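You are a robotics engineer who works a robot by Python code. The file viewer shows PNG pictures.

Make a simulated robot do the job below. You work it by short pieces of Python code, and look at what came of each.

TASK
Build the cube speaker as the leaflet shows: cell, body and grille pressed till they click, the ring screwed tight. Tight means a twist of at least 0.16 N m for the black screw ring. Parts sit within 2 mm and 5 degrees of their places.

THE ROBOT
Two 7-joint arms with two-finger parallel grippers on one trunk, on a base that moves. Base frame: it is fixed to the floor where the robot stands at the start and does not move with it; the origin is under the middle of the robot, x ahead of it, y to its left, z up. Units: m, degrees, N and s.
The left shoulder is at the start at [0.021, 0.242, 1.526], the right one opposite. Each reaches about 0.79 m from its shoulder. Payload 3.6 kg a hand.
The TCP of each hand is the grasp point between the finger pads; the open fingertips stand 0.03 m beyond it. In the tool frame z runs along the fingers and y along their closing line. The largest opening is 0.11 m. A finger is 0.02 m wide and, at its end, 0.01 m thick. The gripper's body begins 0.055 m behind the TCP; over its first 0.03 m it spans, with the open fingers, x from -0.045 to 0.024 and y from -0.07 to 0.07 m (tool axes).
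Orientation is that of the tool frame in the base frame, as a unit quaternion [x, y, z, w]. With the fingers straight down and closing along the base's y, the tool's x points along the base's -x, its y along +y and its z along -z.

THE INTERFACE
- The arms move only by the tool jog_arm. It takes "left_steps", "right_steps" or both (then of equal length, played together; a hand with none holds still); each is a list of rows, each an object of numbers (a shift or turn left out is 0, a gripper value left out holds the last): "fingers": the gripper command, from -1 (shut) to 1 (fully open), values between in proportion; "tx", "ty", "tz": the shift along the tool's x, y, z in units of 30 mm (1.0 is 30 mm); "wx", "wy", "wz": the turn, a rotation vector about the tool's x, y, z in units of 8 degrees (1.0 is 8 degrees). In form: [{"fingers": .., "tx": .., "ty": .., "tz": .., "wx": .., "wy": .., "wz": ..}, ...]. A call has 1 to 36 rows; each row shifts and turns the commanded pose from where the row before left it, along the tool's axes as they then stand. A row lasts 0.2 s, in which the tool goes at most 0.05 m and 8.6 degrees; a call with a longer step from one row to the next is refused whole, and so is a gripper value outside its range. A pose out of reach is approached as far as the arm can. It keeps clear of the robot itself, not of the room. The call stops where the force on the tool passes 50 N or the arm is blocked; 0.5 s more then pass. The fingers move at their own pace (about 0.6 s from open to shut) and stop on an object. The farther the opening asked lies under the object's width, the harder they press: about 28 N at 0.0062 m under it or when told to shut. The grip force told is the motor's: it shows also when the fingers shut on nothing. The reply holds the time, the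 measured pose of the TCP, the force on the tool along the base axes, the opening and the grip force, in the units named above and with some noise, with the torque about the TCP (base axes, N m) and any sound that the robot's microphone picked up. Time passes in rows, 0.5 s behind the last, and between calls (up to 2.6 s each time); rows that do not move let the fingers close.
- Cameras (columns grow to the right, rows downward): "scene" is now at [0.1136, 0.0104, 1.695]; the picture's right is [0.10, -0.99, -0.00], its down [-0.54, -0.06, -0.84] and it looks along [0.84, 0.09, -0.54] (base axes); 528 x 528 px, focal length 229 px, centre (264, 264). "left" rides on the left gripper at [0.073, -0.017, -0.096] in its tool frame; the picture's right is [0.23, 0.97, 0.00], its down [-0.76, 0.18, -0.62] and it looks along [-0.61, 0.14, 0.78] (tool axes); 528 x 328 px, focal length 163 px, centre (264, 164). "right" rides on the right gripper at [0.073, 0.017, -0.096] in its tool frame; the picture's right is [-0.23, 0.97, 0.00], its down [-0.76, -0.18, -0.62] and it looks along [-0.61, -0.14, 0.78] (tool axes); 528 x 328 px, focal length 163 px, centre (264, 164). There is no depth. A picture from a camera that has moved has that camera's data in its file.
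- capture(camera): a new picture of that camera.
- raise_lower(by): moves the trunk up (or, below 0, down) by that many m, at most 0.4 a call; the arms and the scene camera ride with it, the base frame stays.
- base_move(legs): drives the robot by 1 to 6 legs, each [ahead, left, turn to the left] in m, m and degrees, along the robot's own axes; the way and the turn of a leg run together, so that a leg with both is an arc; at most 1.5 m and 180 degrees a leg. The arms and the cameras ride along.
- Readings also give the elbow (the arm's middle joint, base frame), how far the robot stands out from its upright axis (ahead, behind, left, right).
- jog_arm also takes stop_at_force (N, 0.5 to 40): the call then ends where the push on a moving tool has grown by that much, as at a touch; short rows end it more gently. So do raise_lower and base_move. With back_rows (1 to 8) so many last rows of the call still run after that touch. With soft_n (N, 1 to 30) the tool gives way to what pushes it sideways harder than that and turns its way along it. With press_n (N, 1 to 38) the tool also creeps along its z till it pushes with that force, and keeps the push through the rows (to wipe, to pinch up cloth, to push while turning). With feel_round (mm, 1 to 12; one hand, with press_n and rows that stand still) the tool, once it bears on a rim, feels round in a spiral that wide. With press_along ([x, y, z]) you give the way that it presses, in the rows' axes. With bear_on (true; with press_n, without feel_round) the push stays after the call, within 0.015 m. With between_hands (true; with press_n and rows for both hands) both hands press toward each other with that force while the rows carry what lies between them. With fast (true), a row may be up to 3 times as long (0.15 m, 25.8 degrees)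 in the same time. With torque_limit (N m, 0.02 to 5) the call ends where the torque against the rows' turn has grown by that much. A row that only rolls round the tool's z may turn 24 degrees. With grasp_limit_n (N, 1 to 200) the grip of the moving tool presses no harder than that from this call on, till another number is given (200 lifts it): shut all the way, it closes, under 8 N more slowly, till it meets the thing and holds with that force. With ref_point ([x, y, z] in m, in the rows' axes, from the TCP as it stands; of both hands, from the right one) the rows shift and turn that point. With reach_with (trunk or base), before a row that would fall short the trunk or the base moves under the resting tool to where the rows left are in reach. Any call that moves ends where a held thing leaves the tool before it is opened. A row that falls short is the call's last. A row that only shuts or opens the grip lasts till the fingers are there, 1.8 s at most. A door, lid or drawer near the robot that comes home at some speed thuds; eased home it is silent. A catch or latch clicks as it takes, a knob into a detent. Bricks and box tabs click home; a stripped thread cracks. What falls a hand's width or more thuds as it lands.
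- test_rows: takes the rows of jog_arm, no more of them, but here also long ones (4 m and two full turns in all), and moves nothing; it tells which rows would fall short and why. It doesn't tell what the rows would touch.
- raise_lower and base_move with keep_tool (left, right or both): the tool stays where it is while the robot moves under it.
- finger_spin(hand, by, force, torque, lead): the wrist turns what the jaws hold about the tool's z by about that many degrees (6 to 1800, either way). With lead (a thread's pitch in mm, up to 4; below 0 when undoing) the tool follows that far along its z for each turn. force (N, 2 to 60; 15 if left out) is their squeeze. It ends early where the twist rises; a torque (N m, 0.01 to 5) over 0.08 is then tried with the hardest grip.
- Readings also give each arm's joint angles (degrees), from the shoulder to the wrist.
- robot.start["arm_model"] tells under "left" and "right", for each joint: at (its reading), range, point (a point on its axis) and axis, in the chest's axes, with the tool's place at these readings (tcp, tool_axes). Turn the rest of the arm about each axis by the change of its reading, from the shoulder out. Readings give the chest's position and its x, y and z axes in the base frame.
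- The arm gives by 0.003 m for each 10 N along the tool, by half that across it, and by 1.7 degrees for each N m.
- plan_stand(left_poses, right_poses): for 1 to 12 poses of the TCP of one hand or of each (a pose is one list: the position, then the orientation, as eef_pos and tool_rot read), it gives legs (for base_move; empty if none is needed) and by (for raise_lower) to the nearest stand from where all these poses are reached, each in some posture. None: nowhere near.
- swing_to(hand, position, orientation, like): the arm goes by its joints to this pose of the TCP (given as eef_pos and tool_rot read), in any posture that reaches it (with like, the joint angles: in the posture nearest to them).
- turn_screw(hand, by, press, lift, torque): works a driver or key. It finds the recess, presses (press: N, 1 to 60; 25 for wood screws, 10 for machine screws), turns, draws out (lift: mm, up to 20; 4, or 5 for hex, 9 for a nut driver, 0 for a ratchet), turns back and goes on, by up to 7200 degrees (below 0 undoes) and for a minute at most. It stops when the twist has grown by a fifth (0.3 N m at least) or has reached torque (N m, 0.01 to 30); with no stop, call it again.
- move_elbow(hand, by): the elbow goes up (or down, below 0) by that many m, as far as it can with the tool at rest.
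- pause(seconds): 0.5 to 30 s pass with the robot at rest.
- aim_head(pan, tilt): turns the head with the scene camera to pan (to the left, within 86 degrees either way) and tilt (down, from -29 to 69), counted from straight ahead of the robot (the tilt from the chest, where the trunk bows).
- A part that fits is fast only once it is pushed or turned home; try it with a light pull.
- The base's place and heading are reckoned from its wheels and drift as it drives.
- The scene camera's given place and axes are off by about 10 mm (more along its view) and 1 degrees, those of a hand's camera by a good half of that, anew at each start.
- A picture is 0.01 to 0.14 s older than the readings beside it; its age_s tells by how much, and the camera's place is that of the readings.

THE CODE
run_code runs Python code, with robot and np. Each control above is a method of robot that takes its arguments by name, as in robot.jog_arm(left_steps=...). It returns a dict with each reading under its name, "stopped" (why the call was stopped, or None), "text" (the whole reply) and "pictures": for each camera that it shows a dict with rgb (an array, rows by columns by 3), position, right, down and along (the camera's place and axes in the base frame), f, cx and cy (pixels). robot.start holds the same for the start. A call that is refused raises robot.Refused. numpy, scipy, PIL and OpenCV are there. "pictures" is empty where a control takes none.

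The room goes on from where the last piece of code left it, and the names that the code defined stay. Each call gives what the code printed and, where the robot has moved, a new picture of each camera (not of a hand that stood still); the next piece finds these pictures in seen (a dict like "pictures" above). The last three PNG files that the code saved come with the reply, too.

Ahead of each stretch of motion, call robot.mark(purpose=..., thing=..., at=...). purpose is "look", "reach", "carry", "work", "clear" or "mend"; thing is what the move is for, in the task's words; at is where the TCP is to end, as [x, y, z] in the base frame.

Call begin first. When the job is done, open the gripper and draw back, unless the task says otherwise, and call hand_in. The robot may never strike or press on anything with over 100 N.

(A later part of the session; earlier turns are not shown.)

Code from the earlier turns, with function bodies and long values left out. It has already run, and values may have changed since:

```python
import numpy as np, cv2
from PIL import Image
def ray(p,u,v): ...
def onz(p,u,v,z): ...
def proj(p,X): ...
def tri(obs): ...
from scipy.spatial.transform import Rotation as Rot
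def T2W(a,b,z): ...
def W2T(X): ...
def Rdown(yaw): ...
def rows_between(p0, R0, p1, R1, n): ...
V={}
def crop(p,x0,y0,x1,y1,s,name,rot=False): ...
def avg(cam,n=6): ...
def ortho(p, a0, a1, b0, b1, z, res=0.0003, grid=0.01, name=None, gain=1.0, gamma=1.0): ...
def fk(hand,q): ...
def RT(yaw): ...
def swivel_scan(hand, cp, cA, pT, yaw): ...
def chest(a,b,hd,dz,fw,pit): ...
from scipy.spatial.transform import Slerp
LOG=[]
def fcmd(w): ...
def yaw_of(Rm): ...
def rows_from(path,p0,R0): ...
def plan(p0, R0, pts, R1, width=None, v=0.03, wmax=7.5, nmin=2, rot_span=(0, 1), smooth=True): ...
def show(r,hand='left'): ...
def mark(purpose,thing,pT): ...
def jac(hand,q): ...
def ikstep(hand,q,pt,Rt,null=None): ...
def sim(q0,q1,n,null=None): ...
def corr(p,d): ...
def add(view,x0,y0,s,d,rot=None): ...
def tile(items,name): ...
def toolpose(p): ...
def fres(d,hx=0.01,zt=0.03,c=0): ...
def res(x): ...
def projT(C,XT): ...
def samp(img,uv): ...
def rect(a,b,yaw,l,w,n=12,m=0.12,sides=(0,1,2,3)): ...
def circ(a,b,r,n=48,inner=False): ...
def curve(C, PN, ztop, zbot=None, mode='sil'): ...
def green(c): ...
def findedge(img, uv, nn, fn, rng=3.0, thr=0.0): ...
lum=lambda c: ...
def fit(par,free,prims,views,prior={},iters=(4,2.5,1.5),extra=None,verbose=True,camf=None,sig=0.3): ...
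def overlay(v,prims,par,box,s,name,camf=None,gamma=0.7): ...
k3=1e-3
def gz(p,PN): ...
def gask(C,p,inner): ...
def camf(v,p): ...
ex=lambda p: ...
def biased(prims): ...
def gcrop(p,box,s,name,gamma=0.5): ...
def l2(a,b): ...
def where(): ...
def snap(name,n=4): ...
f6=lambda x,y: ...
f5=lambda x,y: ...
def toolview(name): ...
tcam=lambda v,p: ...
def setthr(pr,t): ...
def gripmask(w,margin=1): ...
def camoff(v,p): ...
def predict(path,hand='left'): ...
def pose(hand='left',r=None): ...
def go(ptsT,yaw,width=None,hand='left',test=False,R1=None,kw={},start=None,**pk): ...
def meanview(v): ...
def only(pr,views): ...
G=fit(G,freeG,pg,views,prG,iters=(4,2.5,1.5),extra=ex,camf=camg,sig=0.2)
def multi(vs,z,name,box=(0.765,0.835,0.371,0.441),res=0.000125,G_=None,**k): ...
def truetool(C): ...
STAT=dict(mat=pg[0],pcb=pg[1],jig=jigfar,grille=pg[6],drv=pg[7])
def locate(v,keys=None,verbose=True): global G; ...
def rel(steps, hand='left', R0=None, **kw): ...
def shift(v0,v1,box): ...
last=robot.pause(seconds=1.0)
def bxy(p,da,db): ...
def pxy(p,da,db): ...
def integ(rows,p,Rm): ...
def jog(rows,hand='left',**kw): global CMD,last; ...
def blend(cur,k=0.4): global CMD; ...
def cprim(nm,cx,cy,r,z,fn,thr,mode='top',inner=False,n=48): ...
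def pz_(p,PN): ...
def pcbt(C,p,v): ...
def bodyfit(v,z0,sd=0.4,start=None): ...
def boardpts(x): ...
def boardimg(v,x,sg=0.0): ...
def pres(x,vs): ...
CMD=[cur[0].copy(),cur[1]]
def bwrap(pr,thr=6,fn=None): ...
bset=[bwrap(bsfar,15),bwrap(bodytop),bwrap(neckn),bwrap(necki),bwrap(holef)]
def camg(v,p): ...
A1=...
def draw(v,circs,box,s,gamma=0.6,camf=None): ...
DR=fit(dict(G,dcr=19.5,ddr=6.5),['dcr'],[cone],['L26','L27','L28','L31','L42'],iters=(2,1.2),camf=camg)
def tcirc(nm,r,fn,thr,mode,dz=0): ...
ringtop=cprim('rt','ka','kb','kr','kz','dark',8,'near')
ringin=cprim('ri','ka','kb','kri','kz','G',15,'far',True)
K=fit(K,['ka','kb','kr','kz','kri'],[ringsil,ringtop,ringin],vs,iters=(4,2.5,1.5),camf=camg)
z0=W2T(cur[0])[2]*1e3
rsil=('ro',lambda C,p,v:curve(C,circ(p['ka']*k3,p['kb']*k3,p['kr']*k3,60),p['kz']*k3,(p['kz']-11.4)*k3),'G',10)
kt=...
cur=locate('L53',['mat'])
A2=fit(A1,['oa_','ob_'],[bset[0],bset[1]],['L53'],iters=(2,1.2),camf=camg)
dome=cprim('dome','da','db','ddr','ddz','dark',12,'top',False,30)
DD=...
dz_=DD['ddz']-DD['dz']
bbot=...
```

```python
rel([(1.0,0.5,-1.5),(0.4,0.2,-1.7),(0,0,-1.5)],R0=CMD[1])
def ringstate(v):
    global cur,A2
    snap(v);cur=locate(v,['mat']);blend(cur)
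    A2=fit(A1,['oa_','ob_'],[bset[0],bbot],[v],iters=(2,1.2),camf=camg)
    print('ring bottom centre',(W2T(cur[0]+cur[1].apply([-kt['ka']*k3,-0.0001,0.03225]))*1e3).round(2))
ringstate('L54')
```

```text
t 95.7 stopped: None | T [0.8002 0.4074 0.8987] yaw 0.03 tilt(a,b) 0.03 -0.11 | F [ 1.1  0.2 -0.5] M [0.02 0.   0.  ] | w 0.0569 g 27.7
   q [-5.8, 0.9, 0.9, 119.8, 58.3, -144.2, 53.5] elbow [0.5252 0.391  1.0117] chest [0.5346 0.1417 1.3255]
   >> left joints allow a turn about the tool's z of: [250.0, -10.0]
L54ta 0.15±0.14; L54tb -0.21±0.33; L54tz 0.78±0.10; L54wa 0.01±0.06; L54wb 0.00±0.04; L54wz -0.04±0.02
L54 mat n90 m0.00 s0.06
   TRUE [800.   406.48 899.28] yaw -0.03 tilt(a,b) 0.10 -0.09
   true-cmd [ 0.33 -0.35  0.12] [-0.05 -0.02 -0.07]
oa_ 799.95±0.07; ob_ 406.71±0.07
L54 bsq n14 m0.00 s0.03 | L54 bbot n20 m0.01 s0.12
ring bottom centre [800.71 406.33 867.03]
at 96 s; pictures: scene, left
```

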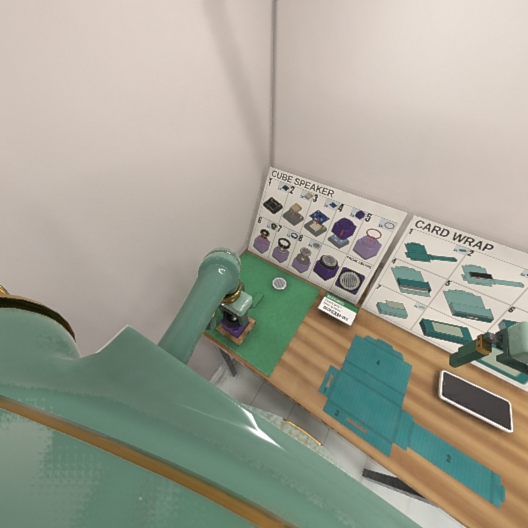

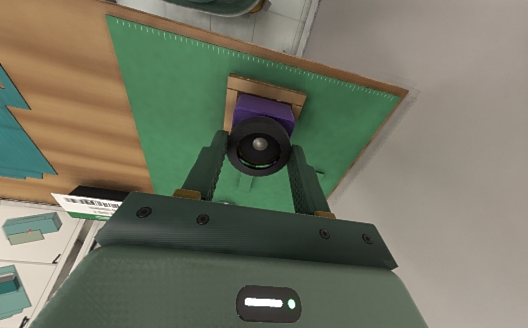

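```python
rel([(-0.9,0.35,-0.2),(0,0,-0.6)]+[(0,0,-0.8)]*8,R0=CMD[1],stop_at_force=3)
ringstate('L55')
gcrop(V['L55'],(205,80,325,195),9,'a.png',0.55)
```

```text
t 97.4 stopped: stopped in row 6 (left hand): the force on the tool changed by as much as was asked; the commanded pose now lies on the row's line, as far along as the tool got | T [0.7986 0.4067 0.8961] yaw 0.14 tilt(a,b) 0.14 -0.08 | F [-0.1  0.9  1.3] M [0.01 0.02 0.05] | w 0.0569 g 28.0
   q [-6.1, 1.4, 0.6, 119.5, 57.8, -142.9, 53.1] elbow [0.5217 0.3879 1.0143] chest [0.5343 0.1415 1.3255]
   >> left joints allow a turn about the tool's z of: [250.0, -10.0]
   >> stopped in row 6 (left hand): the force on the tool changed by as much as was asked; the commanded pose now lies on the row's line, as far along as the tool got
L55ta 0.19±0.14; L55tb -0.05±0.33; L55tz 0.58±0.10; L55wa 0.02±0.06; L55wb -0.00±0.04; L55wz -0.07±0.02
L55 mat n89 m-0.00 s0.06
   TRUE [799.07 406.74 896.69] yaw 0.04 tilt(a,b) 0.15 0.00
   true-cmd [ 0.21 -0.11  0.58] [ 0.02 -0.   -0.07]
oa_ 799.95±0.07; ob_ 406.66±0.07
L55 bsq n15 m0.00 s0.05 | L55 bbot n20 m-0.01 s0.11
ring bottom centre [799.8  406.64 864.44]
at 97 s; pictures: scene, a.png
```

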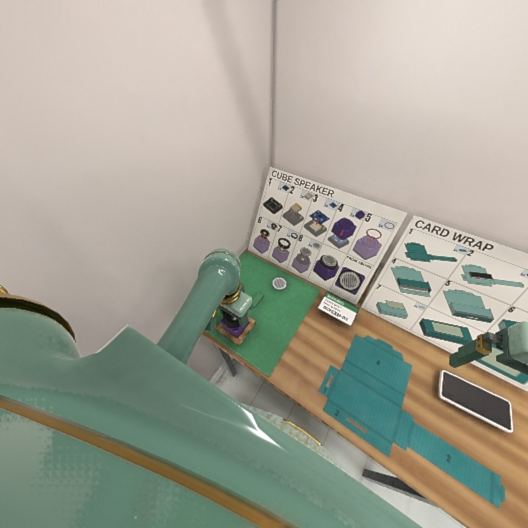

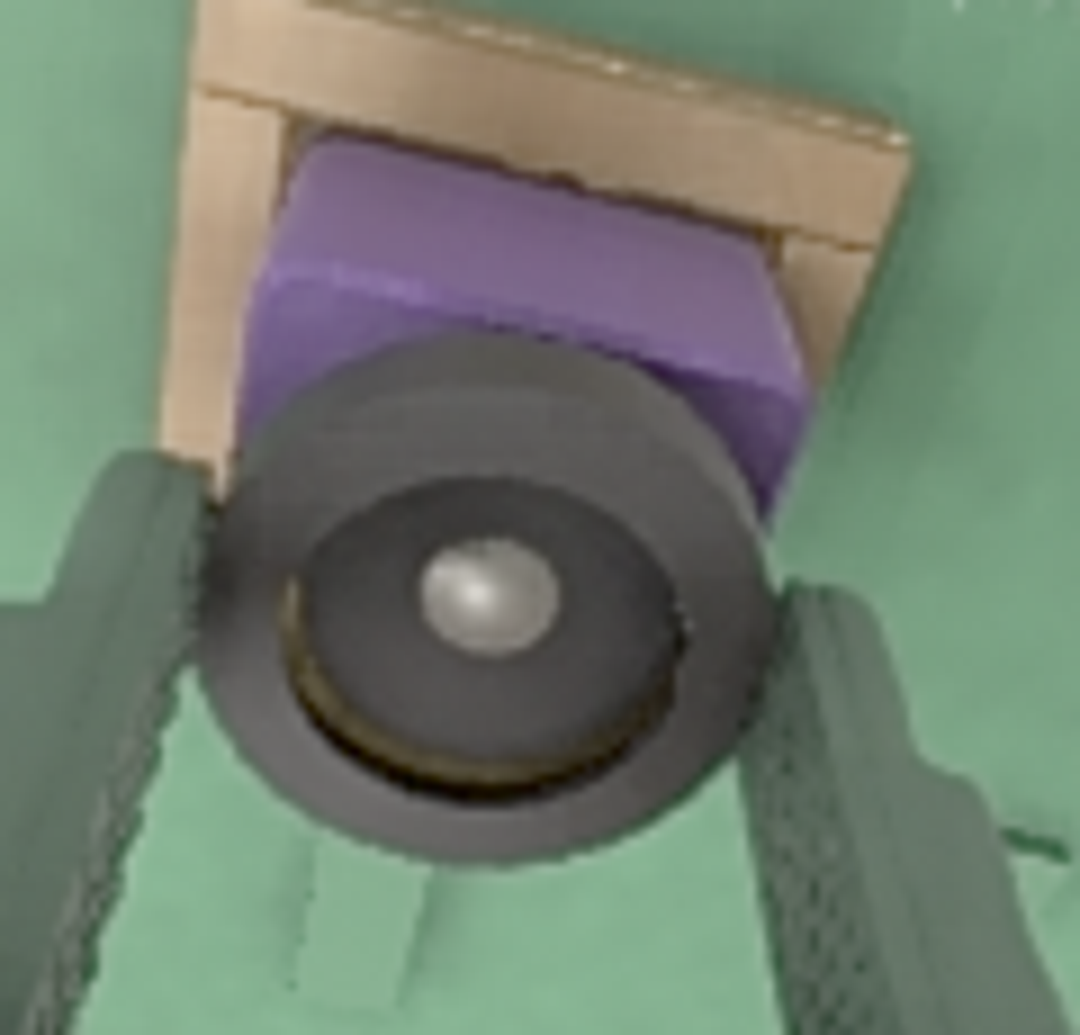

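```python
predict(plan(CMD[0],CMD[1],[CMD[0]],RT(-90)))
mark('work','black screw ring',(0.7991,0.4067,0.892))
jog([dict(wz=w/8) for w in (8,14,17,17,17,12,5)],press_n=4,torque_limit=0.12,ref_point=[-0.00065,0,0])
snap('L56');cur=locate('L56',['mat']);blend(cur)
```

```text
pred elbow max b 0.513 end [0.5338 0.5131 1.0393] q end [  -2.   26.  -17.  120.   72. -132.  -17.] qmin [  -6.    2.  -17.  120.   59. -143.  -17.] qmax [  -2.   26.    0.  120.   72. -132.   51.]
t 99.2 stopped: None | T [0.8003 0.4077 0.8977] yaw -90.08 tilt(a,b) -0.13 -0.46 | F [ 0.5 -2.2  4.7] M [-0.05  0.03  0.03] | w 0.0569 g 27.4
   q [-2.0, 27.6, -17.9, 119.3, 72.5, -130.0, -17.6] elbow [0.5365 0.5202 1.0434] chest [0.5346 0.141  1.3255]
   >> left joints allow a turn about the tool's z of: [160.0, -110.0]
L56ta -0.02±0.21; L56tb 1.12±0.33; L56tz -0.59±0.18; L56wa 0.00±0.04; L56wb 0.00±0.04; L56wz 0.12±0.04
L56 mat n78 m-0.00 s0.06
   TRUE [799.46 407.74 896.46] yaw -89.90 tilt(a,b) -0.00 -0.45
   true-cmd [ 0.15  1.16 -0.59] [0.   0.   0.12]
at 99 s; pictures: scene, left
```

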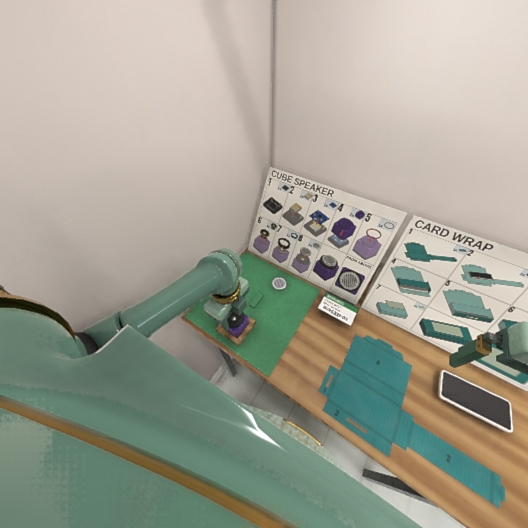

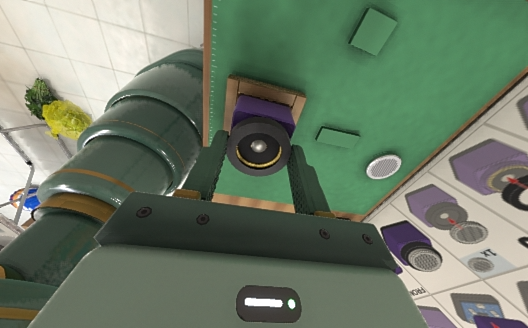

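```python
jigtop=biased([('jig',lambda C,p,v:curve(C,rect(p['ja']*k3,p['jb']*k3,p['jy'],p['jl']*k3,p['jl']*k3,40,0.02),p['jz']*k3,mode='far'),'nr',25)])[0]
def jigvis(C,p,v):
    uv,nn,ok=jigtop[1](C,p,v)
    c_in=samp(V[v]['rgb'],uv-2.2*nn);c_out=samp(V[v]['rgb'],uv+2.2*nn)
    if 'vis_'+v not in VIS: VIS['vis_'+v]=(c_in[:,0]>c_in[:,2]+20)&(c_in[:,0]>c_in[:,1])&(c_out[:,1]>c_out[:,0]+15)
    return uv,nn,ok&VIS['vis_'+v]
VIS={};STAT['jigv']=('jig',jigvis,'nr',20)
for v in ('L55','L56'):
    c_=locate(v,['mat','jigv']+(['grille'] if v=='L56' else []))
    fit(dict(A1,oa_=799.8,ob_=406.6),['oa_','ob_','oy_'],[bset[0],bbot],[v],iters=(2,1.2),camf=camg)
    fit(kt,['ka','kb','kz'],[setthr(rsil,10),setthr(ringtop,4),cprim('ri','ka','kb','kri','kz','dark',6,'far',True)],[v],iters=(1.5,1.2),camf=tcam,prior=dict(kz=(kt['kz'],0.3)))
a=np.concatenate([V[k]['rgb'][70:195,200:325] for k in('L55','L56')],1)
Image.fromarray((255*(a/255)**0.55).astype(np.uint8)).resize((1250,625),Image.BICUBIC).save('a.png')
```

```text
L55ta 0.21±0.14; L55tb -0.13±0.10; L55tz 0.59±0.09; L55wa 0.04±0.02; L55wb 0.00±0.04; L55wz -0.07±0.02
L55 mat n89 m0.00 s0.06 | L55 jig n37 m-0.01 s0.10
   TRUE [799.07 406.68 896.7 ] yaw 0.04 tilt(a,b) 0.14 0.02
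oa_ 799.96±0.07; ob_ 406.68±0.11; oy_ -0.36±0.29
L55 bsq n15 m-0.00 s0.05 | L55 bbot n20 m-0.00 s0.10
ka 1.01±0.13; kb 0.00±0.09; kz -21.17±0.19
L55 ro n26 m-0.04 s0.15 | L55 rt n6 m-0.01 s0.22 | L55 ri n18 m0.10 s0.10
L56ta 0.33±0.11; L56tb 1.25±0.25; L56tz -0.35±0.11; L56wa 0.01±0.03; L56wb 0.07±0.02; L56wz 0.08±0.04
L56 mat n78 m-0.00 s0.08 | L56 jig n41 m-0.04 s0.09 | L56 grille n21 m0.09 s0.17
   TRUE [799.64 407.88 896.67] yaw -89.94 tilt(a,b) -0.07 -0.44
oa_ 799.58±0.15; ob_ 406.62±0.07; oy_ -1.05±0.31
L56 bsq n15 m-0.11 s0.28 | L56 bbot n20 m-0.01 s0.13
ka 1.00±0.12; kb -0.01±0.08; kz -21.09±0.18
L56 ro n25 m-0.05 s0.12 | L56 rt n12 m0.07 s0.12 | L56 ri n20 m0.11 s0.07
at 99 s; pictures: a.png
```

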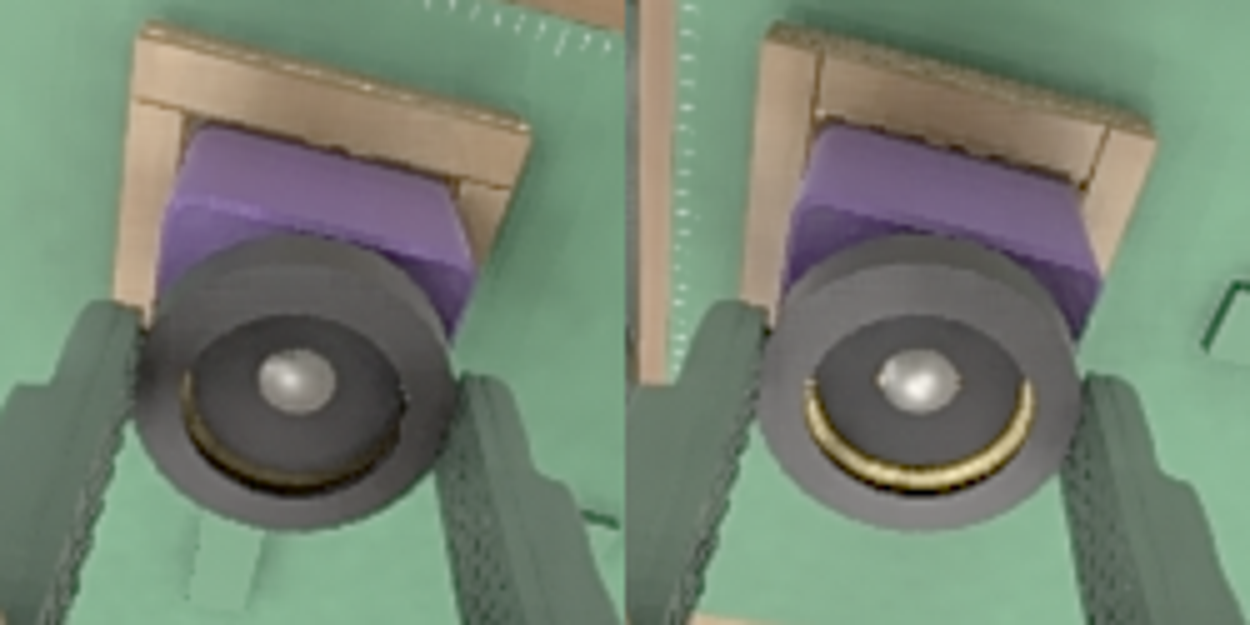

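```python
AX=np.array([0.7997,0.40665])
def regrip(zT,preload=0.002,yaw1=10,lead_up=0.0):
    global CMD
    p0,R0=CMD;p0=p0-np.array([0,0,preload])
    y0=yaw_of(R0);dy=yaw1-y0
    pt=T2W(AX[0],AX[1],zT)
    fr=np.cumsum([0.1,0.21,0.22,0.22,0.17,0.08])
    path=[(pt,RT(y0),fcmd(0.067))]+[(pt,RT(y0+dy*f),None) for f in fr]
    rows=rows_from(path,p0,R0)
    for r_ in rows[1:]:
        for k_ in('tx','ty','tz','wx','wy'): r_[k_]=0.0
    rows=[rows[0],dict(fingers=fcmd(0.067))]+rows[1:]+[dict(fingers=-1.0)]
    CMD=[p0,R0];return jog(rows)
def stroke(deg=90,press=5,tl=0.12):
    ws=np.array([8,14,17,17,17,12,5])*deg/90
    assert predict(plan(CMD[0],CMD[1],[CMD[0]],RT(yaw_of(CMD[1])-deg)))<0.518
    return jog([dict(wz=float(w)/8) for w in ws],press_n=press,torque_limit=tl)
def look(v,keys=('mat','jigv'),k=0.8):
    global cur
    snap(v);cur=locate(v,list(keys),verbose=False);blend(cur,k)
    q=fit(kt,['ka','kb','kz'],[setthr(rsil,10),setthr(ringtop,4),cprim('ri','ka','kb','kri','kz','dark',6,'far',True)],[v],iters=(2,1.2),camf=tcam,prior=dict(kz=(kt['kz'],1.0)),verbose=False)
    print('   ring in tool',[round(q[k_],2) for k_ in('ka','kb','kz')],'ring top',(W2T(cur[0]+cur[1].apply([-q['ka']*k3,q['kb']*k3,-q['kz']*k3]))*1e3).round(2))
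cur=c_;CMD=[cur[0].copy(),cur[1]]
regrip(0.8965);look('L57')
stroke();look('L58')
```

```text
t 102.4 stopped: None | T [0.8014 0.4077 0.8963] yaw 10.01 tilt(a,b) 0.03 0.25 | F [-0.1 -2.4  0.4] M [0.   0.   0.01] | w 0.0575 g 27.8
   q [-5.9, 1.8, 0.3, 119.3, 58.1, -143.2, 63.6] elbow [0.52   0.3935 1.0146] chest [0.5342 0.1424 1.3274]
   >> left joints allow a turn about the tool's z of: [260.0, -10.0]
   TRUE [800.11 406.95 897.08] yaw 9.96 tilt(a,b) -0.02 0.21
   true-cmd [0.41 0.3  0.58] [ 0.21  0.02 -0.04]
   ring in tool [np.float64(0.29), np.float64(-0.01), np.float64(-21.91)] ring top [800.39 407.07 875.17]
pred elbow max b 0.516 end [0.5355 0.5155 1.0418] q end [  -2.   26.  -18.  119.   72. -131.   -7.] qmin [  -6.    3.  -18.  119.   59. -143.   -7.] qmax [  -2.   26.   -1.  119.   72. -131.   62.]
t 104.3 stopped: None | T [0.8    0.4071 0.8952] yaw -80.25 tilt(a,b) 0.35 0.22 | F [-1.1 -2.6  2.7] M [-0.02 -0.13  0.06] | w 0.0575 g 27.7
   q [-1.8, 27.7, -18.9, 119.3, 71.6, -129.8, -7.2] elbow [0.5353 0.5198 1.0461] chest [0.5345 0.1413 1.327 ]
   >> left joints allow a turn about the tool's z of: [170.0, -110.0]
   TRUE [799.59 406.26 896.34] yaw -80.08 tilt(a,b) 0.35 0.14
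   true-cmd [0.06 0.03 0.61] [-0.02  0.    0.08]
   ring in tool [np.float64(-0.21), np.float64(-0.09), np.float64(-21.1)] ring top [799.59 406.5  875.24]
at 104 s; pictures: scene, left
```

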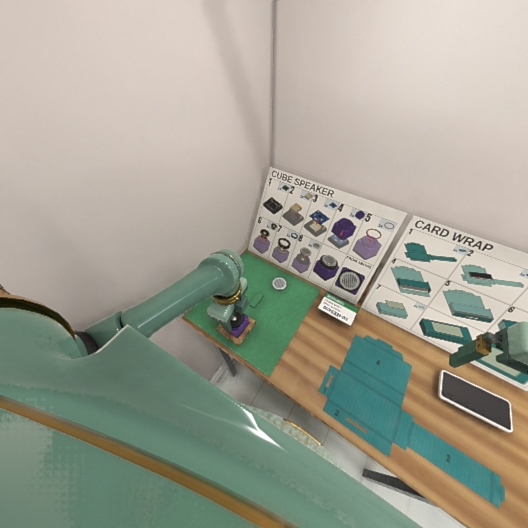

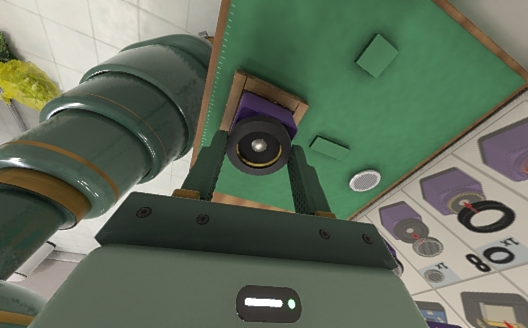

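```python
n_=59
for i in range(2):
    regrip(W2T(cur[0])[2],yaw1=5);look('L%d'%n_);n_+=1
    r=stroke(80);look('L%d'%n_);n_+=1
    if r['stopped']: break
```

```text
t 107.3 stopped: None | T [0.7995 0.4081 0.8963] yaw 5.09 tilt(a,b) -0.47 0.33 | F [ 0.6 -0.4 -0.2] M [-0.05 -0.04 -0.03] | w 0.0566 g 27.7
   q [-5.5, 7.2, -3.5, 119.1, 63.4, -143.3, 65.2] elbow [0.5203 0.4227 1.0186] chest [0.5336 0.1415 1.3269]
   >> left joints allow a turn about the tool's z of: [260.0, -30.0]
   TRUE [799.85 406.78 896.98] yaw 5.05 tilt(a,b) -0.50 0.28
   true-cmd [0.15 0.13 0.64] [0.28 0.5  0.05]
   ring in tool [np.float64(0.19), np.float64(-0.05), np.float64(-22.0)] ring top [799.85 406.85 874.98]
pred elbow max b 0.521 end [0.5372 0.521  1.0443] q end [  -1.   28.  -19.  119.   73. -130.   -2.] qmin [  -5.    8.  -19.  119.   64. -143.   -2.] qmax [  -1.   28.   -4.  119.   73. -130.   63.]
Traceback (most recent call last):
  File "code95", line 5, in <module>
    r=stroke(80);look('L%d'%n_);n_+=1
  File "code94", line 17, in stroke
    assert predict(plan(CMD[0],CMD[1],[CMD[0]],RT(yaw_of(CMD[1])-deg)))<0.518
           ^^^^^^^^^^^^^^^^^^^^^^^^^^^^^^^^^^^^^^^^^^^^^^^^^^^^^^^^^^^^^^^^^^
AssertionError
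at 107 s; pictures: scene, left
```

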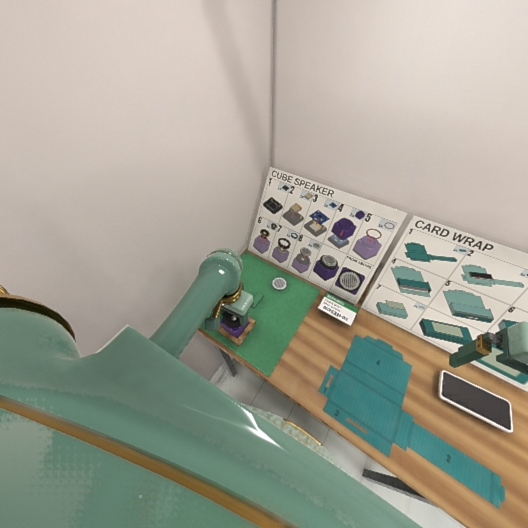

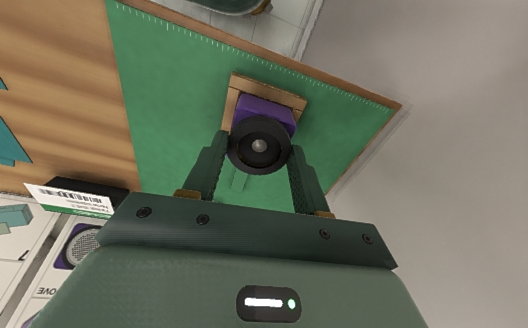

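```python
def elbow_vs_yaw(dys):
    cp=np.array(last['chest position']);cA=np.array(last['chest axes']).T;U,_,Vt=np.linalg.svd(cA);cA=U@Vt
    q=np.array(last['left_joint angles'],float);p,Rm,_,_=jac('left',q);out=[]
    for dy in dys:
        Rz=cA.T@Rot.from_euler('z',dy,degrees=True).as_matrix()@cA
        q=ikstep('left',q,p,Rz@Rm);out.append(W2T(cp+cA@jac('left',q)[3][3])[1])
    return np.array(out)
def maxstroke(lim=0.509):
    d=-np.arange(2,122,2.);e=elbow_vs_yaw(d);return float(-d[e<lim][-1])
def backto(lim=0.375):
    d=np.arange(2,132,2.);e=elbow_vs_yaw(d);return float(d[e>lim][-1])
def regrip(zT,dy,preload=0.0015):
    global CMD
    p0,R0=CMD;p0=p0-np.array([0,0,preload]);y0=yaw_of(R0)
    R0=Slerp([0,1],Rot.concatenate([R0,RT(y0)]))(0.5)
    pt=T2W(AX[0],AX[1],zT)
    rows=rows_from([(pt,RT(y0),fcmd(0.067))],p0,R0)
    w=np.array([0.08,0.17,0.18,0.18,0.18,0.14,0.07])*dy
    rows=[rows[0],dict(fingers=fcmd(0.067))]+[dict(wz=float(-x/8)) for x in w]+[dict(fingers=-1.0)]
    CMD=[p0,R0];return jog(rows)
TURN=180.
def cycle_stroke(tl=0.12,press=5):
    global TURN,n_
    y0=yaw_of(cur[1]);r=stroke(maxstroke(),press,tl);look('L%d'%n_);n_+=1
    TURN+=(y0-yaw_of(cur[1]))%360;print('   TURN',round(TURN));return r
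def cycle_regrip(dy=None):
    global n_
    regrip(W2T(cur[0])[2]-0.0003,dy or backto());look('L%d'%n_);n_+=1
n_=60
r=cycle_stroke()
if not r['stopped']:
    cycle_regrip();r=cycle_stroke()
```

```text
pred elbow max b 0.511 end [0.5338 0.5106 1.0395] q end [  -2.   25.  -17.  119.   72. -132.    9.] qmin [  -5.    8.  -17.  119.   64. -143.    9.] qmax [  -2.   25.   -4.  119.   72. -132.   63.]
t 109.1 stopped: None | T [0.8    0.4069 0.8962] yaw -62.87 tilt(a,b) -0.08 0.14 | F [-1.1 -0.9  5.2] M [ 0.07 -0.14  0.03] | w 0.0566 g 28.4
   q [-2.1, 26.5, -17.7, 119.2, 71.9, -131.4, 9.6] elbow [0.5345 0.5151 1.0409] chest [0.5333 0.1413 1.3269]
   >> left joints allow a turn about the tool's z of: [190.0, -110.0]
   TRUE [799.54 406.57 896.34] yaw -62.90 tilt(a,b) 0.00 0.14
   true-cmd [-0.06  0.29  0.08] [-0.01 -0.05 -0.01]
   ring in tool [np.float64(-0.41), np.float64(-0.1), np.float64(-21.25)] ring top [799.27 406.95 875.09]
   TURN 248
t 112.1 stopped: None | T [0.8    0.4073 0.8962] yaw 41.31 tilt(a,b) -0.60 -0.15 | F [ 2.1 -2.5  1. ] M [-0.09  0.02 -0.01] | w 0.058 g 28.0
   q [-5.5, -2.2, 3.2, 119.0, 55.3, -144.0, 91.0] elbow [0.5249 0.3722 1.0146] chest [0.5335 0.1413 1.3268]
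   >> left joints allow a turn about the tool's z of: [290.0, 0.0]
   TRUE [799.64 407.64 896.45] yaw 41.30 tilt(a,b) -0.53 -0.12
   true-cmd [-0.06  0.99  0.41] [-0.11  0.53  0.2 ]
   ring in tool [np.float64(-1.01), np.float64(0.12), np.float64(-21.12)] ring top [798.6  407.02 875.34]
pred elbow max b 0.511 end [0.5333 0.5109 1.0397] q end [  -2.   26.  -17.  119.   72. -132.   15.] qmin [  -6.   -1.  -17.  119.   56. -144.   15.] qmax [  -2.   26.    2.  119.   72. -132.   89.]
t 113.9 stopped: None | T [0.8009 0.4074 0.8946] yaw -56.47 tilt(a,b) 0.08 0.34 | F [ 1.6 -1.   5.7] M [ 0.12 -0.27  0.03] | w 0.058 g 27.9
   q [-2.4, 26.2, -17.3, 119.3, 71.4, -131.2, 15.5] elbow [0.5333 0.515  1.0408] chest [0.5335 0.1411 1.3268]
   >> left joints allow a turn about the tool's z of: [200.0, -110.0]
   TRUE [799.53 406.57 895.78] yaw -56.40 tilt(a,b) 0.18 0.18
   true-cmd [-0.74 -0.22  0.38] [-0.05 -0.08  0.13]
   ring in tool [np.float64(-0.62), np.float64(-0.27), np.float64(-21.36)] ring top [799.03 407.   874.42]
   TURN 346
at 114 s; pictures: scene, left
```

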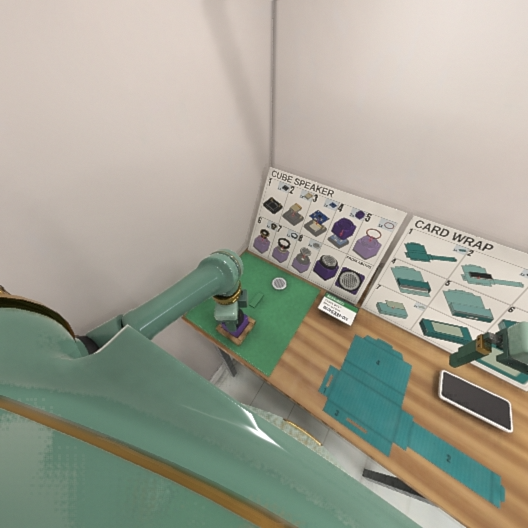

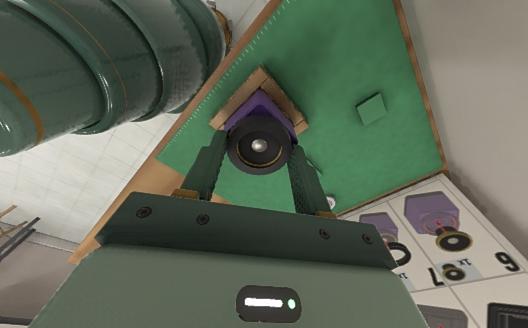

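```python
for i in range(3):
    cycle_regrip();r=cycle_stroke()
    if r['stopped']: break
gcrop(V['L%d'%(n_-1)],(200,65,330,195),8,'a.png',0.55)
```

```text
t 116.8 stopped: None | T [0.8007 0.4073 0.8944] yaw 43.27 tilt(a,b) -0.18 -0.14 | F [ 0.7 -2.   0.7] M [-0.08 -0.02  0.01] | w 0.0573 g 28.2
   q [-5.9, -1.0, 2.3, 119.0, 55.7, -142.9, 93.5] elbow [0.5222 0.3782 1.0141] chest [0.5334 0.1413 1.3271]
   >> left joints allow a turn about the tool's z of: [300.0, -10.0]
   TRUE [799.28 407.24 895.61] yaw 43.24 tilt(a,b) -0.19 -0.15
   true-cmd [-0.42  0.59  0.12] [-0.16  0.19 -0.32]
   ring in tool [np.float64(-0.75), np.float64(-0.02), np.float64(-21.17)] ring top [798.68 406.66 874.44]
pred elbow max b 0.510 end [0.5328 0.5103 1.0397] q end [  -2.   25.  -17.  119.   71. -132.   21.] qmin [  -6.   -0.  -17.  119.   56. -143.   21.] qmax [  -2.   25.    2.  119.   71. -132.   92.]
t 118.6 stopped: None | T [0.7999 0.4069 0.8956] yaw -50.62 tilt(a,b) -0.13 -0.09 | F [ 2.9 -2.   2.1] M [ 0.03 -0.22  0.02] | w 0.0573 g 28.1
   q [-2.6, 25.8, -16.9, 119.1, 71.4, -131.1, 21.0] elbow [0.5364 0.51   1.0397] chest [0.5336 0.1415 1.3271]
   >> left joints allow a turn about the tool's z of: [200.0, -110.0]
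   TRUE [799.48 406.59 895.04] yaw -50.60 tilt(a,b) 0.00 -0.15
   true-cmd [-0.04 -0.54 -0.43] [-0.01 -0.07  0.01]
   ring in tool [np.float64(-1.11), np.float64(0.15), np.float64(-20.7)] ring top [798.9  407.49 874.34]
   TURN 440
t 121.7 stopped: None | T [0.8001 0.4073 0.8952] yaw 46.97 tilt(a,b) -0.59 -0.18 | F [ 1.4 -2.4  0.3] M [-0.09  0.02  0.03] | w 0.057 g 27.8
   q [-5.8, -0.4, 2.0, 118.6, 56.3, -142.9, 98.0] elbow [0.5202 0.3848 1.0127] chest [0.5334 0.1412 1.3274]
   >> left joints allow a turn about the tool's z of: [300.0, -10.0]
   TRUE [799.67 407.65 894.85] yaw 47.04 tilt(a,b) -0.48 -0.17
   true-cmd [-0.03  1.    0.11] [-0.17  0.48 -0.35]
   ring in tool [np.float64(-0.87), np.float64(-0.11), np.float64(-20.91)] ring top [798.98 406.88 873.94]
pred elbow max b 0.511 end [0.5329 0.5106 1.0402] q end [  -2.   26.  -17.  119.   71. -131.   26.] qmin [  -6.    1.  -17.  119.   57. -143.   26.] qmax [  -2.   26.    1.  119.   71. -131.   96.]
t 123.6 stopped: None | T [0.8001 0.407  0.8936] yaw -44.77 tilt(a,b) -0.20 0.25 | F [ 3.  -2.1  6. ] M [ 0.03 -0.11  0.04] | w 0.0567 g 27.4
   q [-2.4, 25.7, -17.2, 118.7, 71.1, -131.3, 26.9] elbow [0.5359 0.5099 1.0416] chest [0.5333 0.1412 1.3274]
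   >> left joints allow a turn about the tool's z of: [210.0, -100.0]
   TRUE [799.82 406.58 894.01] yaw -44.77 tilt(a,b) -0.20 0.17
   true-cmd [ 0.06 -0.65  0.76] [-0.08  0.05  0.02]
   ring in tool [np.float64(-1.11), np.float64(-0.13), np.float64(-20.34)] ring top [798.87 407.33 873.67]
   TURN 531
t 126.7 stopped: None | T [0.7997 0.4067 0.8936] yaw 55.11 tilt(a,b) -0.33 -0.15 | F [ 1.2 -2.3  0.7] M [-0.07 -0.08 -0.02] | w 0.0582 g 28.6
   q [-5.9, -1.5, 2.6, 118.6, 54.9, -142.5, 104.4] elbow [0.5212 0.3757 1.0137] chest [0.5333 0.1412 1.3282]
   >> left joints allow a turn about the tool's z of: [310.0, 0.0]
   TRUE [799.28 406.71 894.22] yaw 55.02 tilt(a,b) -0.42 -0.12
   true-cmd [-0.42  0.06  0.51] [-0.12  0.42 -0.21]
   ring in tool [np.float64(0.13), np.float64(-0.14), np.float64(-21.21)] ring top [799.31 406.69 873.02]
pred elbow max b 0.510 end [0.5323 0.5097 1.0407] q end [  -3.   25.  -17.  119.   71. -131.   32.] qmin [  -6.   -0.  -17.  118.   55. -142.   32.] qmax [  -3.   25.    2.  119.   71. -131.  103.]
t 128.5 stopped: None | T [0.7995 0.4072 0.8931] yaw -38.70 tilt(a,b) 0.02 0.23 | F [-0.6 -0.   3.5] M [ 0.11 -0.2   0.03] | w 0.0582 g 28.1
   q [-2.7, 25.4, -16.9, 118.8, 70.6, -131.1, 32.5] elbow [0.5333 0.5101 1.0413] chest [0.5333 0.1415 1.3281]
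   >> left joints allow a turn about the tool's z of: [210.0, -100.0]
   TRUE [799.24 406.41 893.5 ] yaw -38.64 tilt(a,b) 0.00 0.23
   true-cmd [0.23 0.04 0.34] [ 0.03 -0.03  0.05]
   ring in tool [np.float64(-0.42), np.float64(-0.27), np.float64(-20.56)] ring top [798.74 406.54 872.93]
   TURN 625
at 128 s; pictures: scene, left, a.png
```

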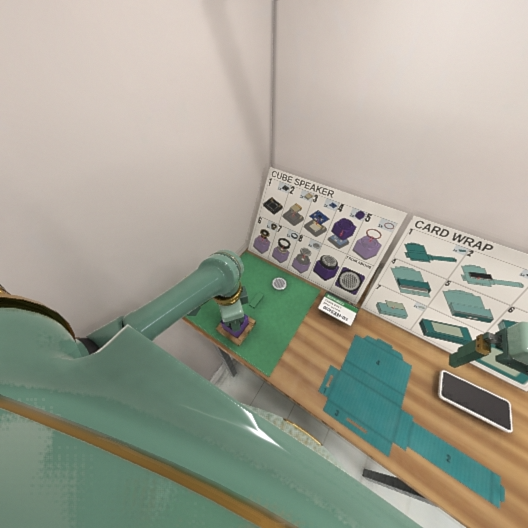

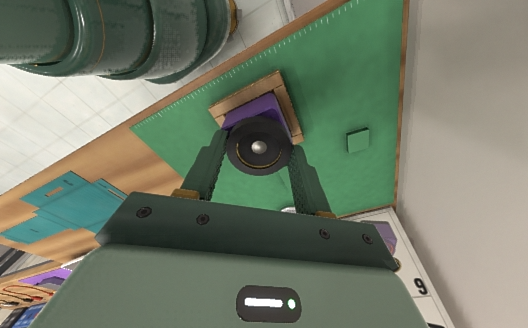

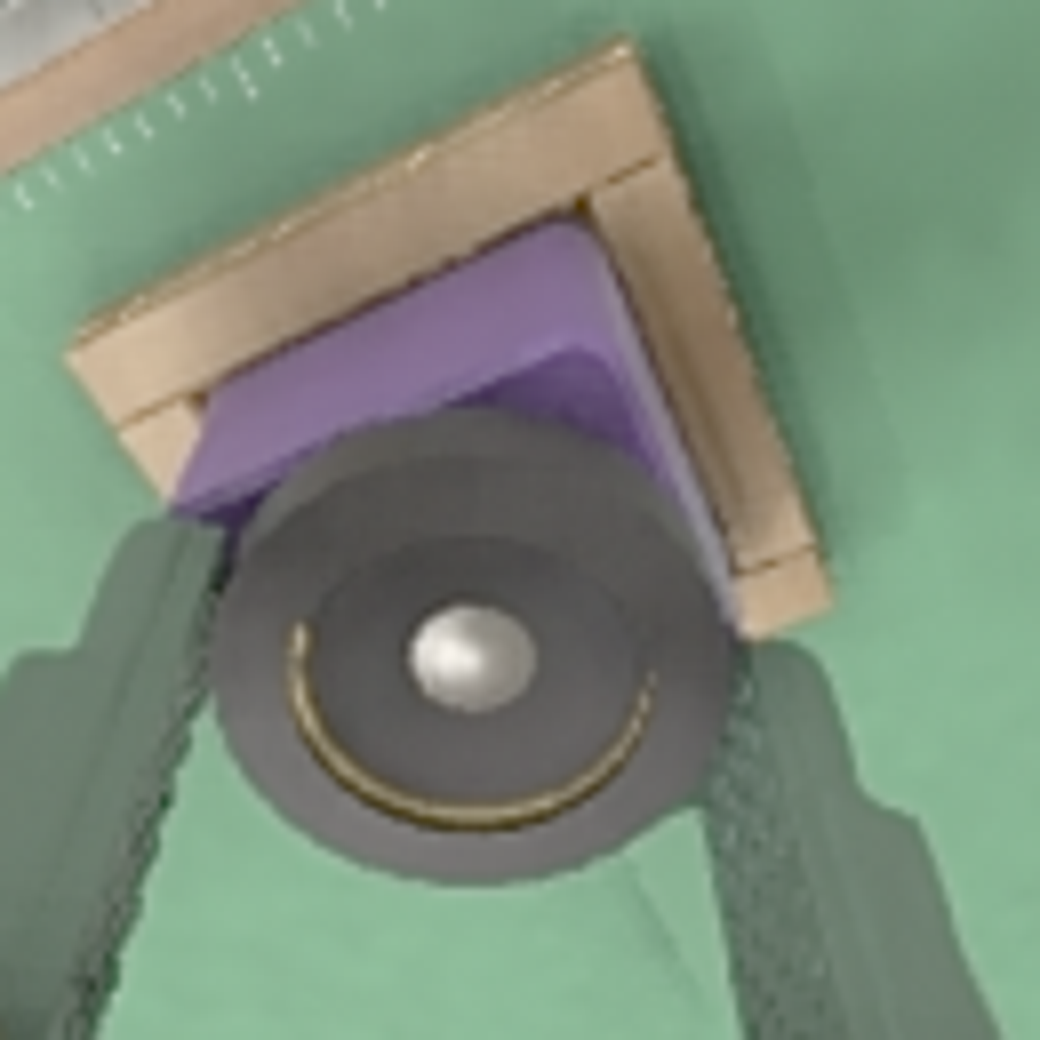

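```python
SPEED=10.
def stroke(deg=90,press=5,tl=0.12):
    n=int(np.ceil(deg/SPEED));ws=np.ones(n+1);ws[0]=ws[-1]=0.5;ws*=deg/ws.sum()
    assert predict(plan(CMD[0],CMD[1],[CMD[0]],RT(yaw_of(CMD[1])-deg)))<0.518
    return jog([dict(wz=float(w)/8) for w in ws],press_n=press,torque_limit=tl)
for i in range(2):
    SPEED=(11.,7.)[i]
    cycle_regrip();r=cycle_stroke(0.09,4)
    if r['stopped']: break
gcrop(V['L%d'%(n_-1)],(200,65,330,195),8,'a.png',0.55)
```

```text
t 131.9 stopped: None | T [0.8    0.4066 0.8934] yaw 57.23 tilt(a,b) -0.57 -0.40 | F [-0.7 -0.3  0. ] M [ 0.01  0.09 -0.02] | w 0.058 g 27.9
   q [-5.7, -0.9, 2.4, 118.3, 55.7, -142.7, 107.2] elbow [0.5231 0.3778 1.0147] chest [0.5333 0.1415 1.328 ]
   >> left joints allow a turn about the tool's z of: [310.0, -10.0]
   TRUE [799.73 407.38 893.56] yaw 57.15 tilt(a,b) -0.59 -0.31
   true-cmd [0.03 0.73 0.37] [-0.31  0.59 -0.2 ]
   ring in tool [np.float64(-0.78), np.float64(-0.22), np.float64(-20.82)] ring top [799.27 406.49 872.75]
pred elbow max b 0.510 end [0.5324 0.5097 1.0403] q end [  -2.   25.  -17.  118.   71. -131.   36.] qmin [  -6.    0.  -17.  118.   56. -142.   36.] qmax [  -2.   25.    2.  118.   71. -131.  105.]
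t 134.3 stopped: stopped in row 10 (left hand): the torque grew by the amount asked; the commanded pose is now the measured one | T [0.8003 0.4063 0.8932] yaw -19.57 tilt(a,b) -0.22 -0.14 | F [-0.5 -2.3  1.5] M [-0.01  0.   -0.13] | w 0.058 g 28.5
   q [-3.4, 22.1, -14.2, 118.4, 69.9, -133.5, 49.7] elbow [0.5279 0.4952 1.0382] chest [0.5331 0.1413 1.3279]
   >> left joints allow a turn about the tool's z of: [230.0, -90.0]
   >> stopped in row 10 (left hand): the torque grew by the amount asked; the commanded pose is now the measured one
   TRUE [800.23 406.77 893.23] yaw -19.57 tilt(a,b) -0.14 -0.12
   true-cmd [-0.12  0.5   0.38] [ 0.02 -0.05  0.01]
   ring in tool [np.float64(-0.56), np.float64(-0.22), np.float64(-20.97)] ring top [799.58 406.71 872.26]
   TURN 702
at 134 s; pictures: scene, left, a.png
```

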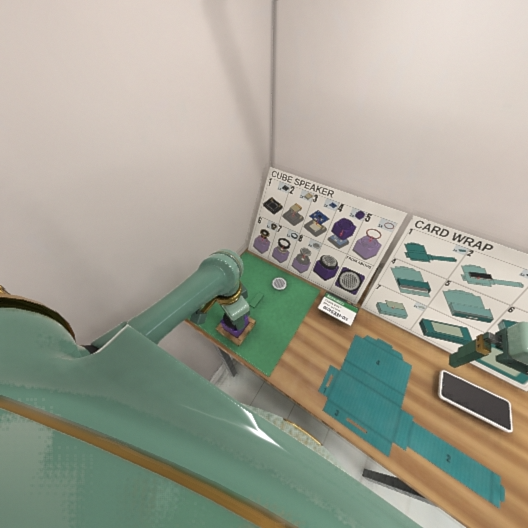

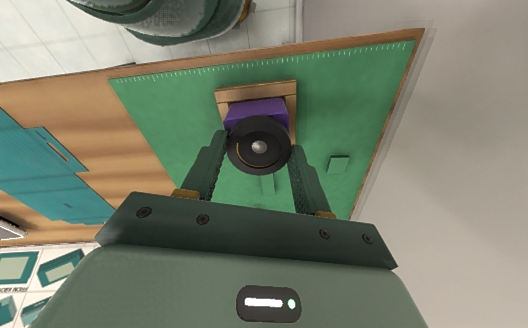

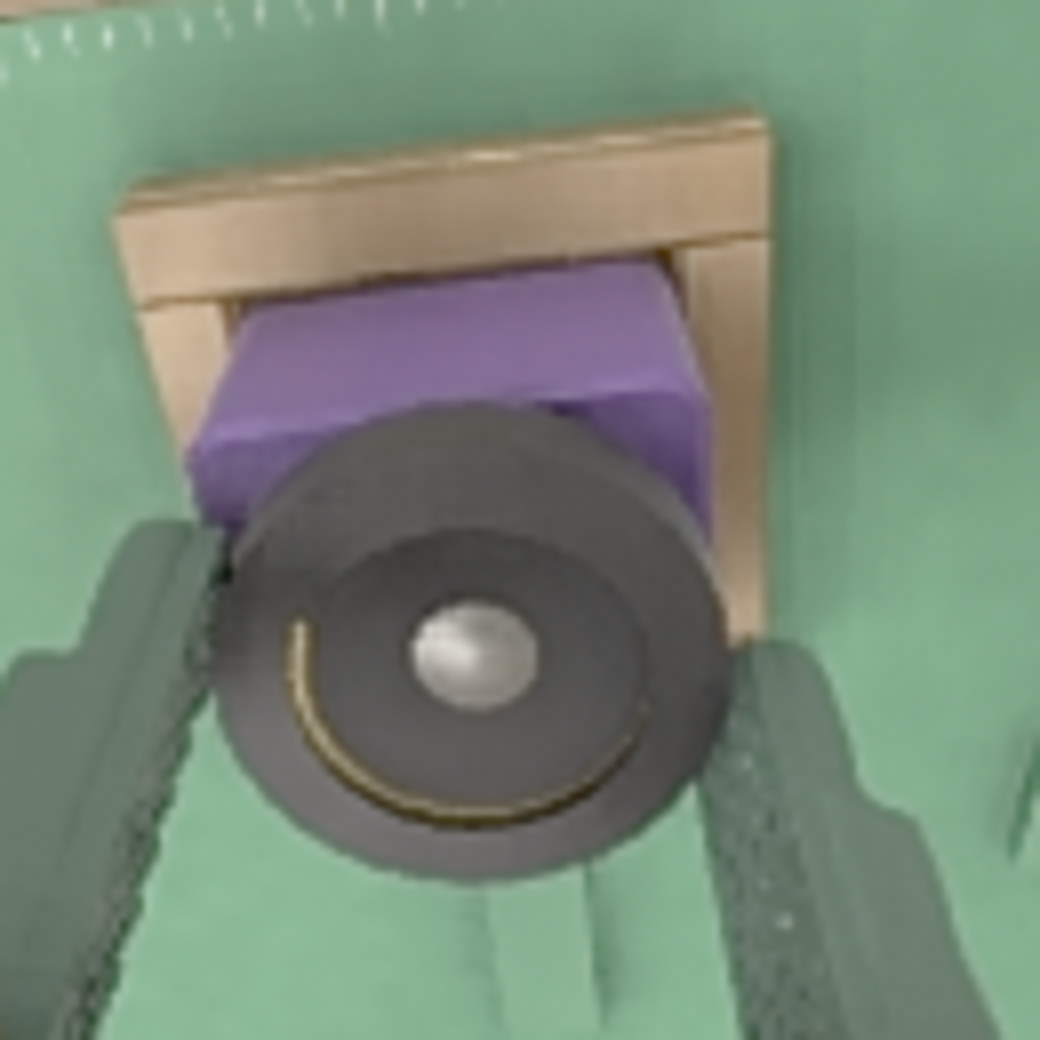

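```python
def twist(deg,n,tl):
    r=jog([dict(wz=deg/n/8)]*n+[{},{}],torque_limit=tl);return r
r=twist(3.0,6,0.30)
```

```text
t 136.3 stopped: None | T [0.8001 0.4066 0.8933] yaw -21.98 tilt(a,b) -0.21 -0.25 | F [ 1.2 -2.3  1.1] M [-0.05 -0.07  0.15] | w 0.058 g 28.2
   q [-3.4, 22.8, -14.5, 118.5, 70.2, -132.9, 47.4] elbow [0.5295 0.4969 1.0367] chest [0.5333 0.1413 1.328 ]
   >> left joints allow a turn about the tool's z of: [230.0, -90.0]
at 136 s; pictures: scene
```

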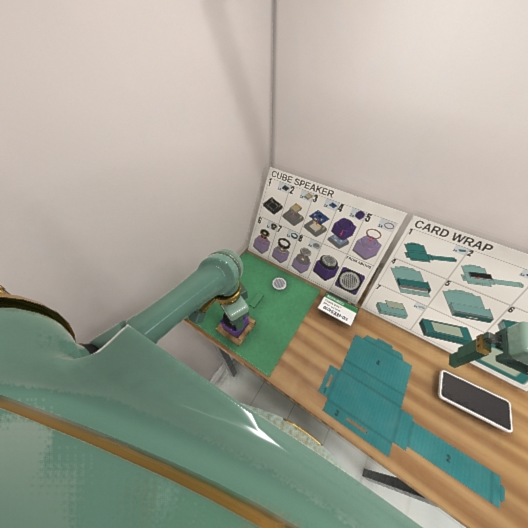

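```python
r=twist(3.0,8,0.09)
```

```text
t 138.8 stopped: None | T [0.8002 0.4066 0.8933] yaw -24.69 tilt(a,b) 0.02 -0.34 | F [ 1.2 -2.1  1.2] M [-0.09  0.01  0.22] | w 0.058 g 28.2
   q [-3.3, 23.5, -15.0, 118.6, 70.2, -132.0, 44.8] elbow [0.5291 0.5    1.036 ] chest [0.5333 0.1412 1.328 ]
   >> left joints allow a turn about the tool's z of: [230.0, -90.0]
at 139 s; pictures: scene
```

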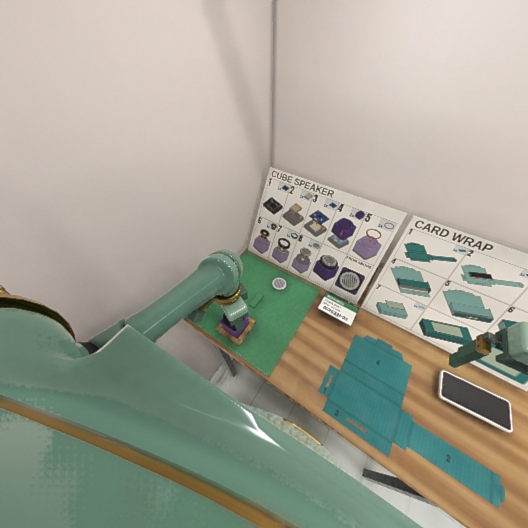

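```python
last=robot.pause(seconds=1.0);show(last);print(last['left_wrist_torque'])
print('free-air Mz',np.mean([r_['left_wrist_torque'][2] for r_ in LOG if r_['left_finger_force']<1]),np.std([r_['left_wrist_torque'][2] for r_ in LOG if r_['left_finger_force']<1]))
look('L80')
fit(dict(A1,oa_=799.6,ob_=406.4),['oa_','ob_','oy_'],[bset[0],bbot],['L80'],iters=(2,1.2),camf=camg);
```

```text
t 139.8 stopped: None | T [0.8002 0.4066 0.8933] yaw -24.69 tilt(a,b) 0.13 -0.34 | F [ 1.  -2.9  0.5] M [-0.07  0.    0.22] | w 0.058 g 27.5
   q [-3.3, 23.5, -15.0, 118.6, 70.2, -132.0, 44.8] elbow [0.5291 0.5    1.036 ] chest [0.5333 0.1412 1.328 ]
[-0.06, 0.04, 0.22]
free-air Mz -0.0017391304347826083 0.021397312694546578
   TRUE [800.06 407.04 893.27] yaw -24.72 tilt(a,b) 0.11 -0.40
   true-cmd [-0.19  0.37  0.12] [-0.28 -0.26  0.85]
   ring in tool [np.float64(-0.71), np.float64(-0.21), np.float64(-20.92)] ring top [799.37 407.   872.35]
oa_ 799.81±0.07; ob_ 406.99±0.14; oy_ -0.95±0.29
L80 bsq n7 m0.04 s0.03 | L80 bbot n20 m0.01 s0.11
at 140 s; pictures: scene
```

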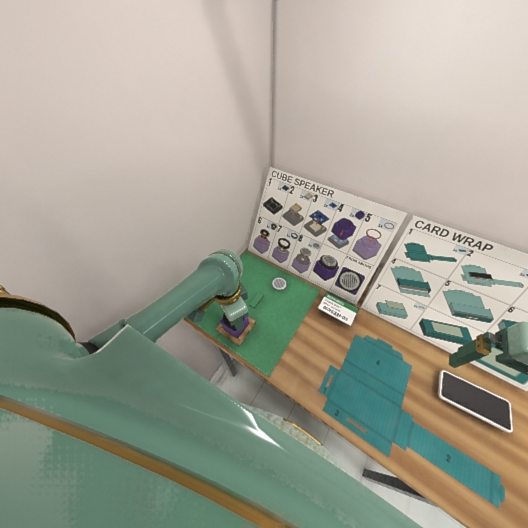

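```python
r=jog([dict(wz=0.3/8)]*3+[{},{},{}],torque_limit=0.08);print(r['left_wrist_torque'])
# grille geometry from earlier views
gsil=cprim('grille','ra','rb','rr','rz','nr',15,'far')
gtop=cprim('gt','ra','rb','rr','rz','nr',15,'near')
GR=fit(dict(G),['ra','rb','rr','rz'],biased([gsil]),['L3','L4','L5','L27','L50','L51','L52','L56','L58'],iters=(2,1.2),camf=camg)
kc=[(GR['ra'],GR['rb'],GR['rr'],GR['rz'],(255,0,255)),(GR['ra'],GR['rb'],GR['rr'],GR['rz']-4,(0,255,255)),(GR['ra'],GR['rb'],GR['rr'],803,(255,0,0))]
Image.fromarray(np.concatenate([draw('L52',kc,(300,115,375,180),8,0.8),draw('L7',kc,(128,155,203,220),8,0.8)],1)).save('a.png')
Image.fromarray(np.concatenate([draw('L56',kc,(355,140,415,195),10,0.8),draw('L58',kc,(335,152,395,207),10,0.8)],1)).save('b.png')
gcrop(V['L56'],(380,170,510,300),8,'c.png',0.8)
```

```text
t 141.1 stopped: None | T [0.8003 0.4066 0.8933] yaw -25.62 tilt(a,b) -0.10 -0.23 | F [ 1.6 -1.8  0.8] M [-0.06  0.01  0.21] | w 0.058 g 28.5
   q [-3.1, 23.7, -15.2, 118.5, 70.5, -132.1, 44.3] elbow [0.53   0.5012 1.0368] chest [0.5333 0.1412 1.328 ]
   >> left joints allow a turn about the tool's z of: [230.0, -90.0]
[-0.05, 0.04, 0.21]
ra 995.82±0.08; rb 376.91±0.06; rr 22.91±0.08; rz 811.23±0.13
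L3 grille n27 m-0.04 s0.15 | L4 grille n12 m-0.02 s0.13 | L5 grille n11 m0.02 s0.02 | L27 grille n20 m0.09 s0.11 | L50 grille n23 m-0.02 s0.15 | L51 grille n20 m-0.03 s0.13 | L52 grille n22 m-0.06 s0.11 | L56 grille n25 m0.01 s0.18 | L58 grille n26 m-0.01 s0.19
at 141 s; pictures: scene, a.png, b.png, c.png
```

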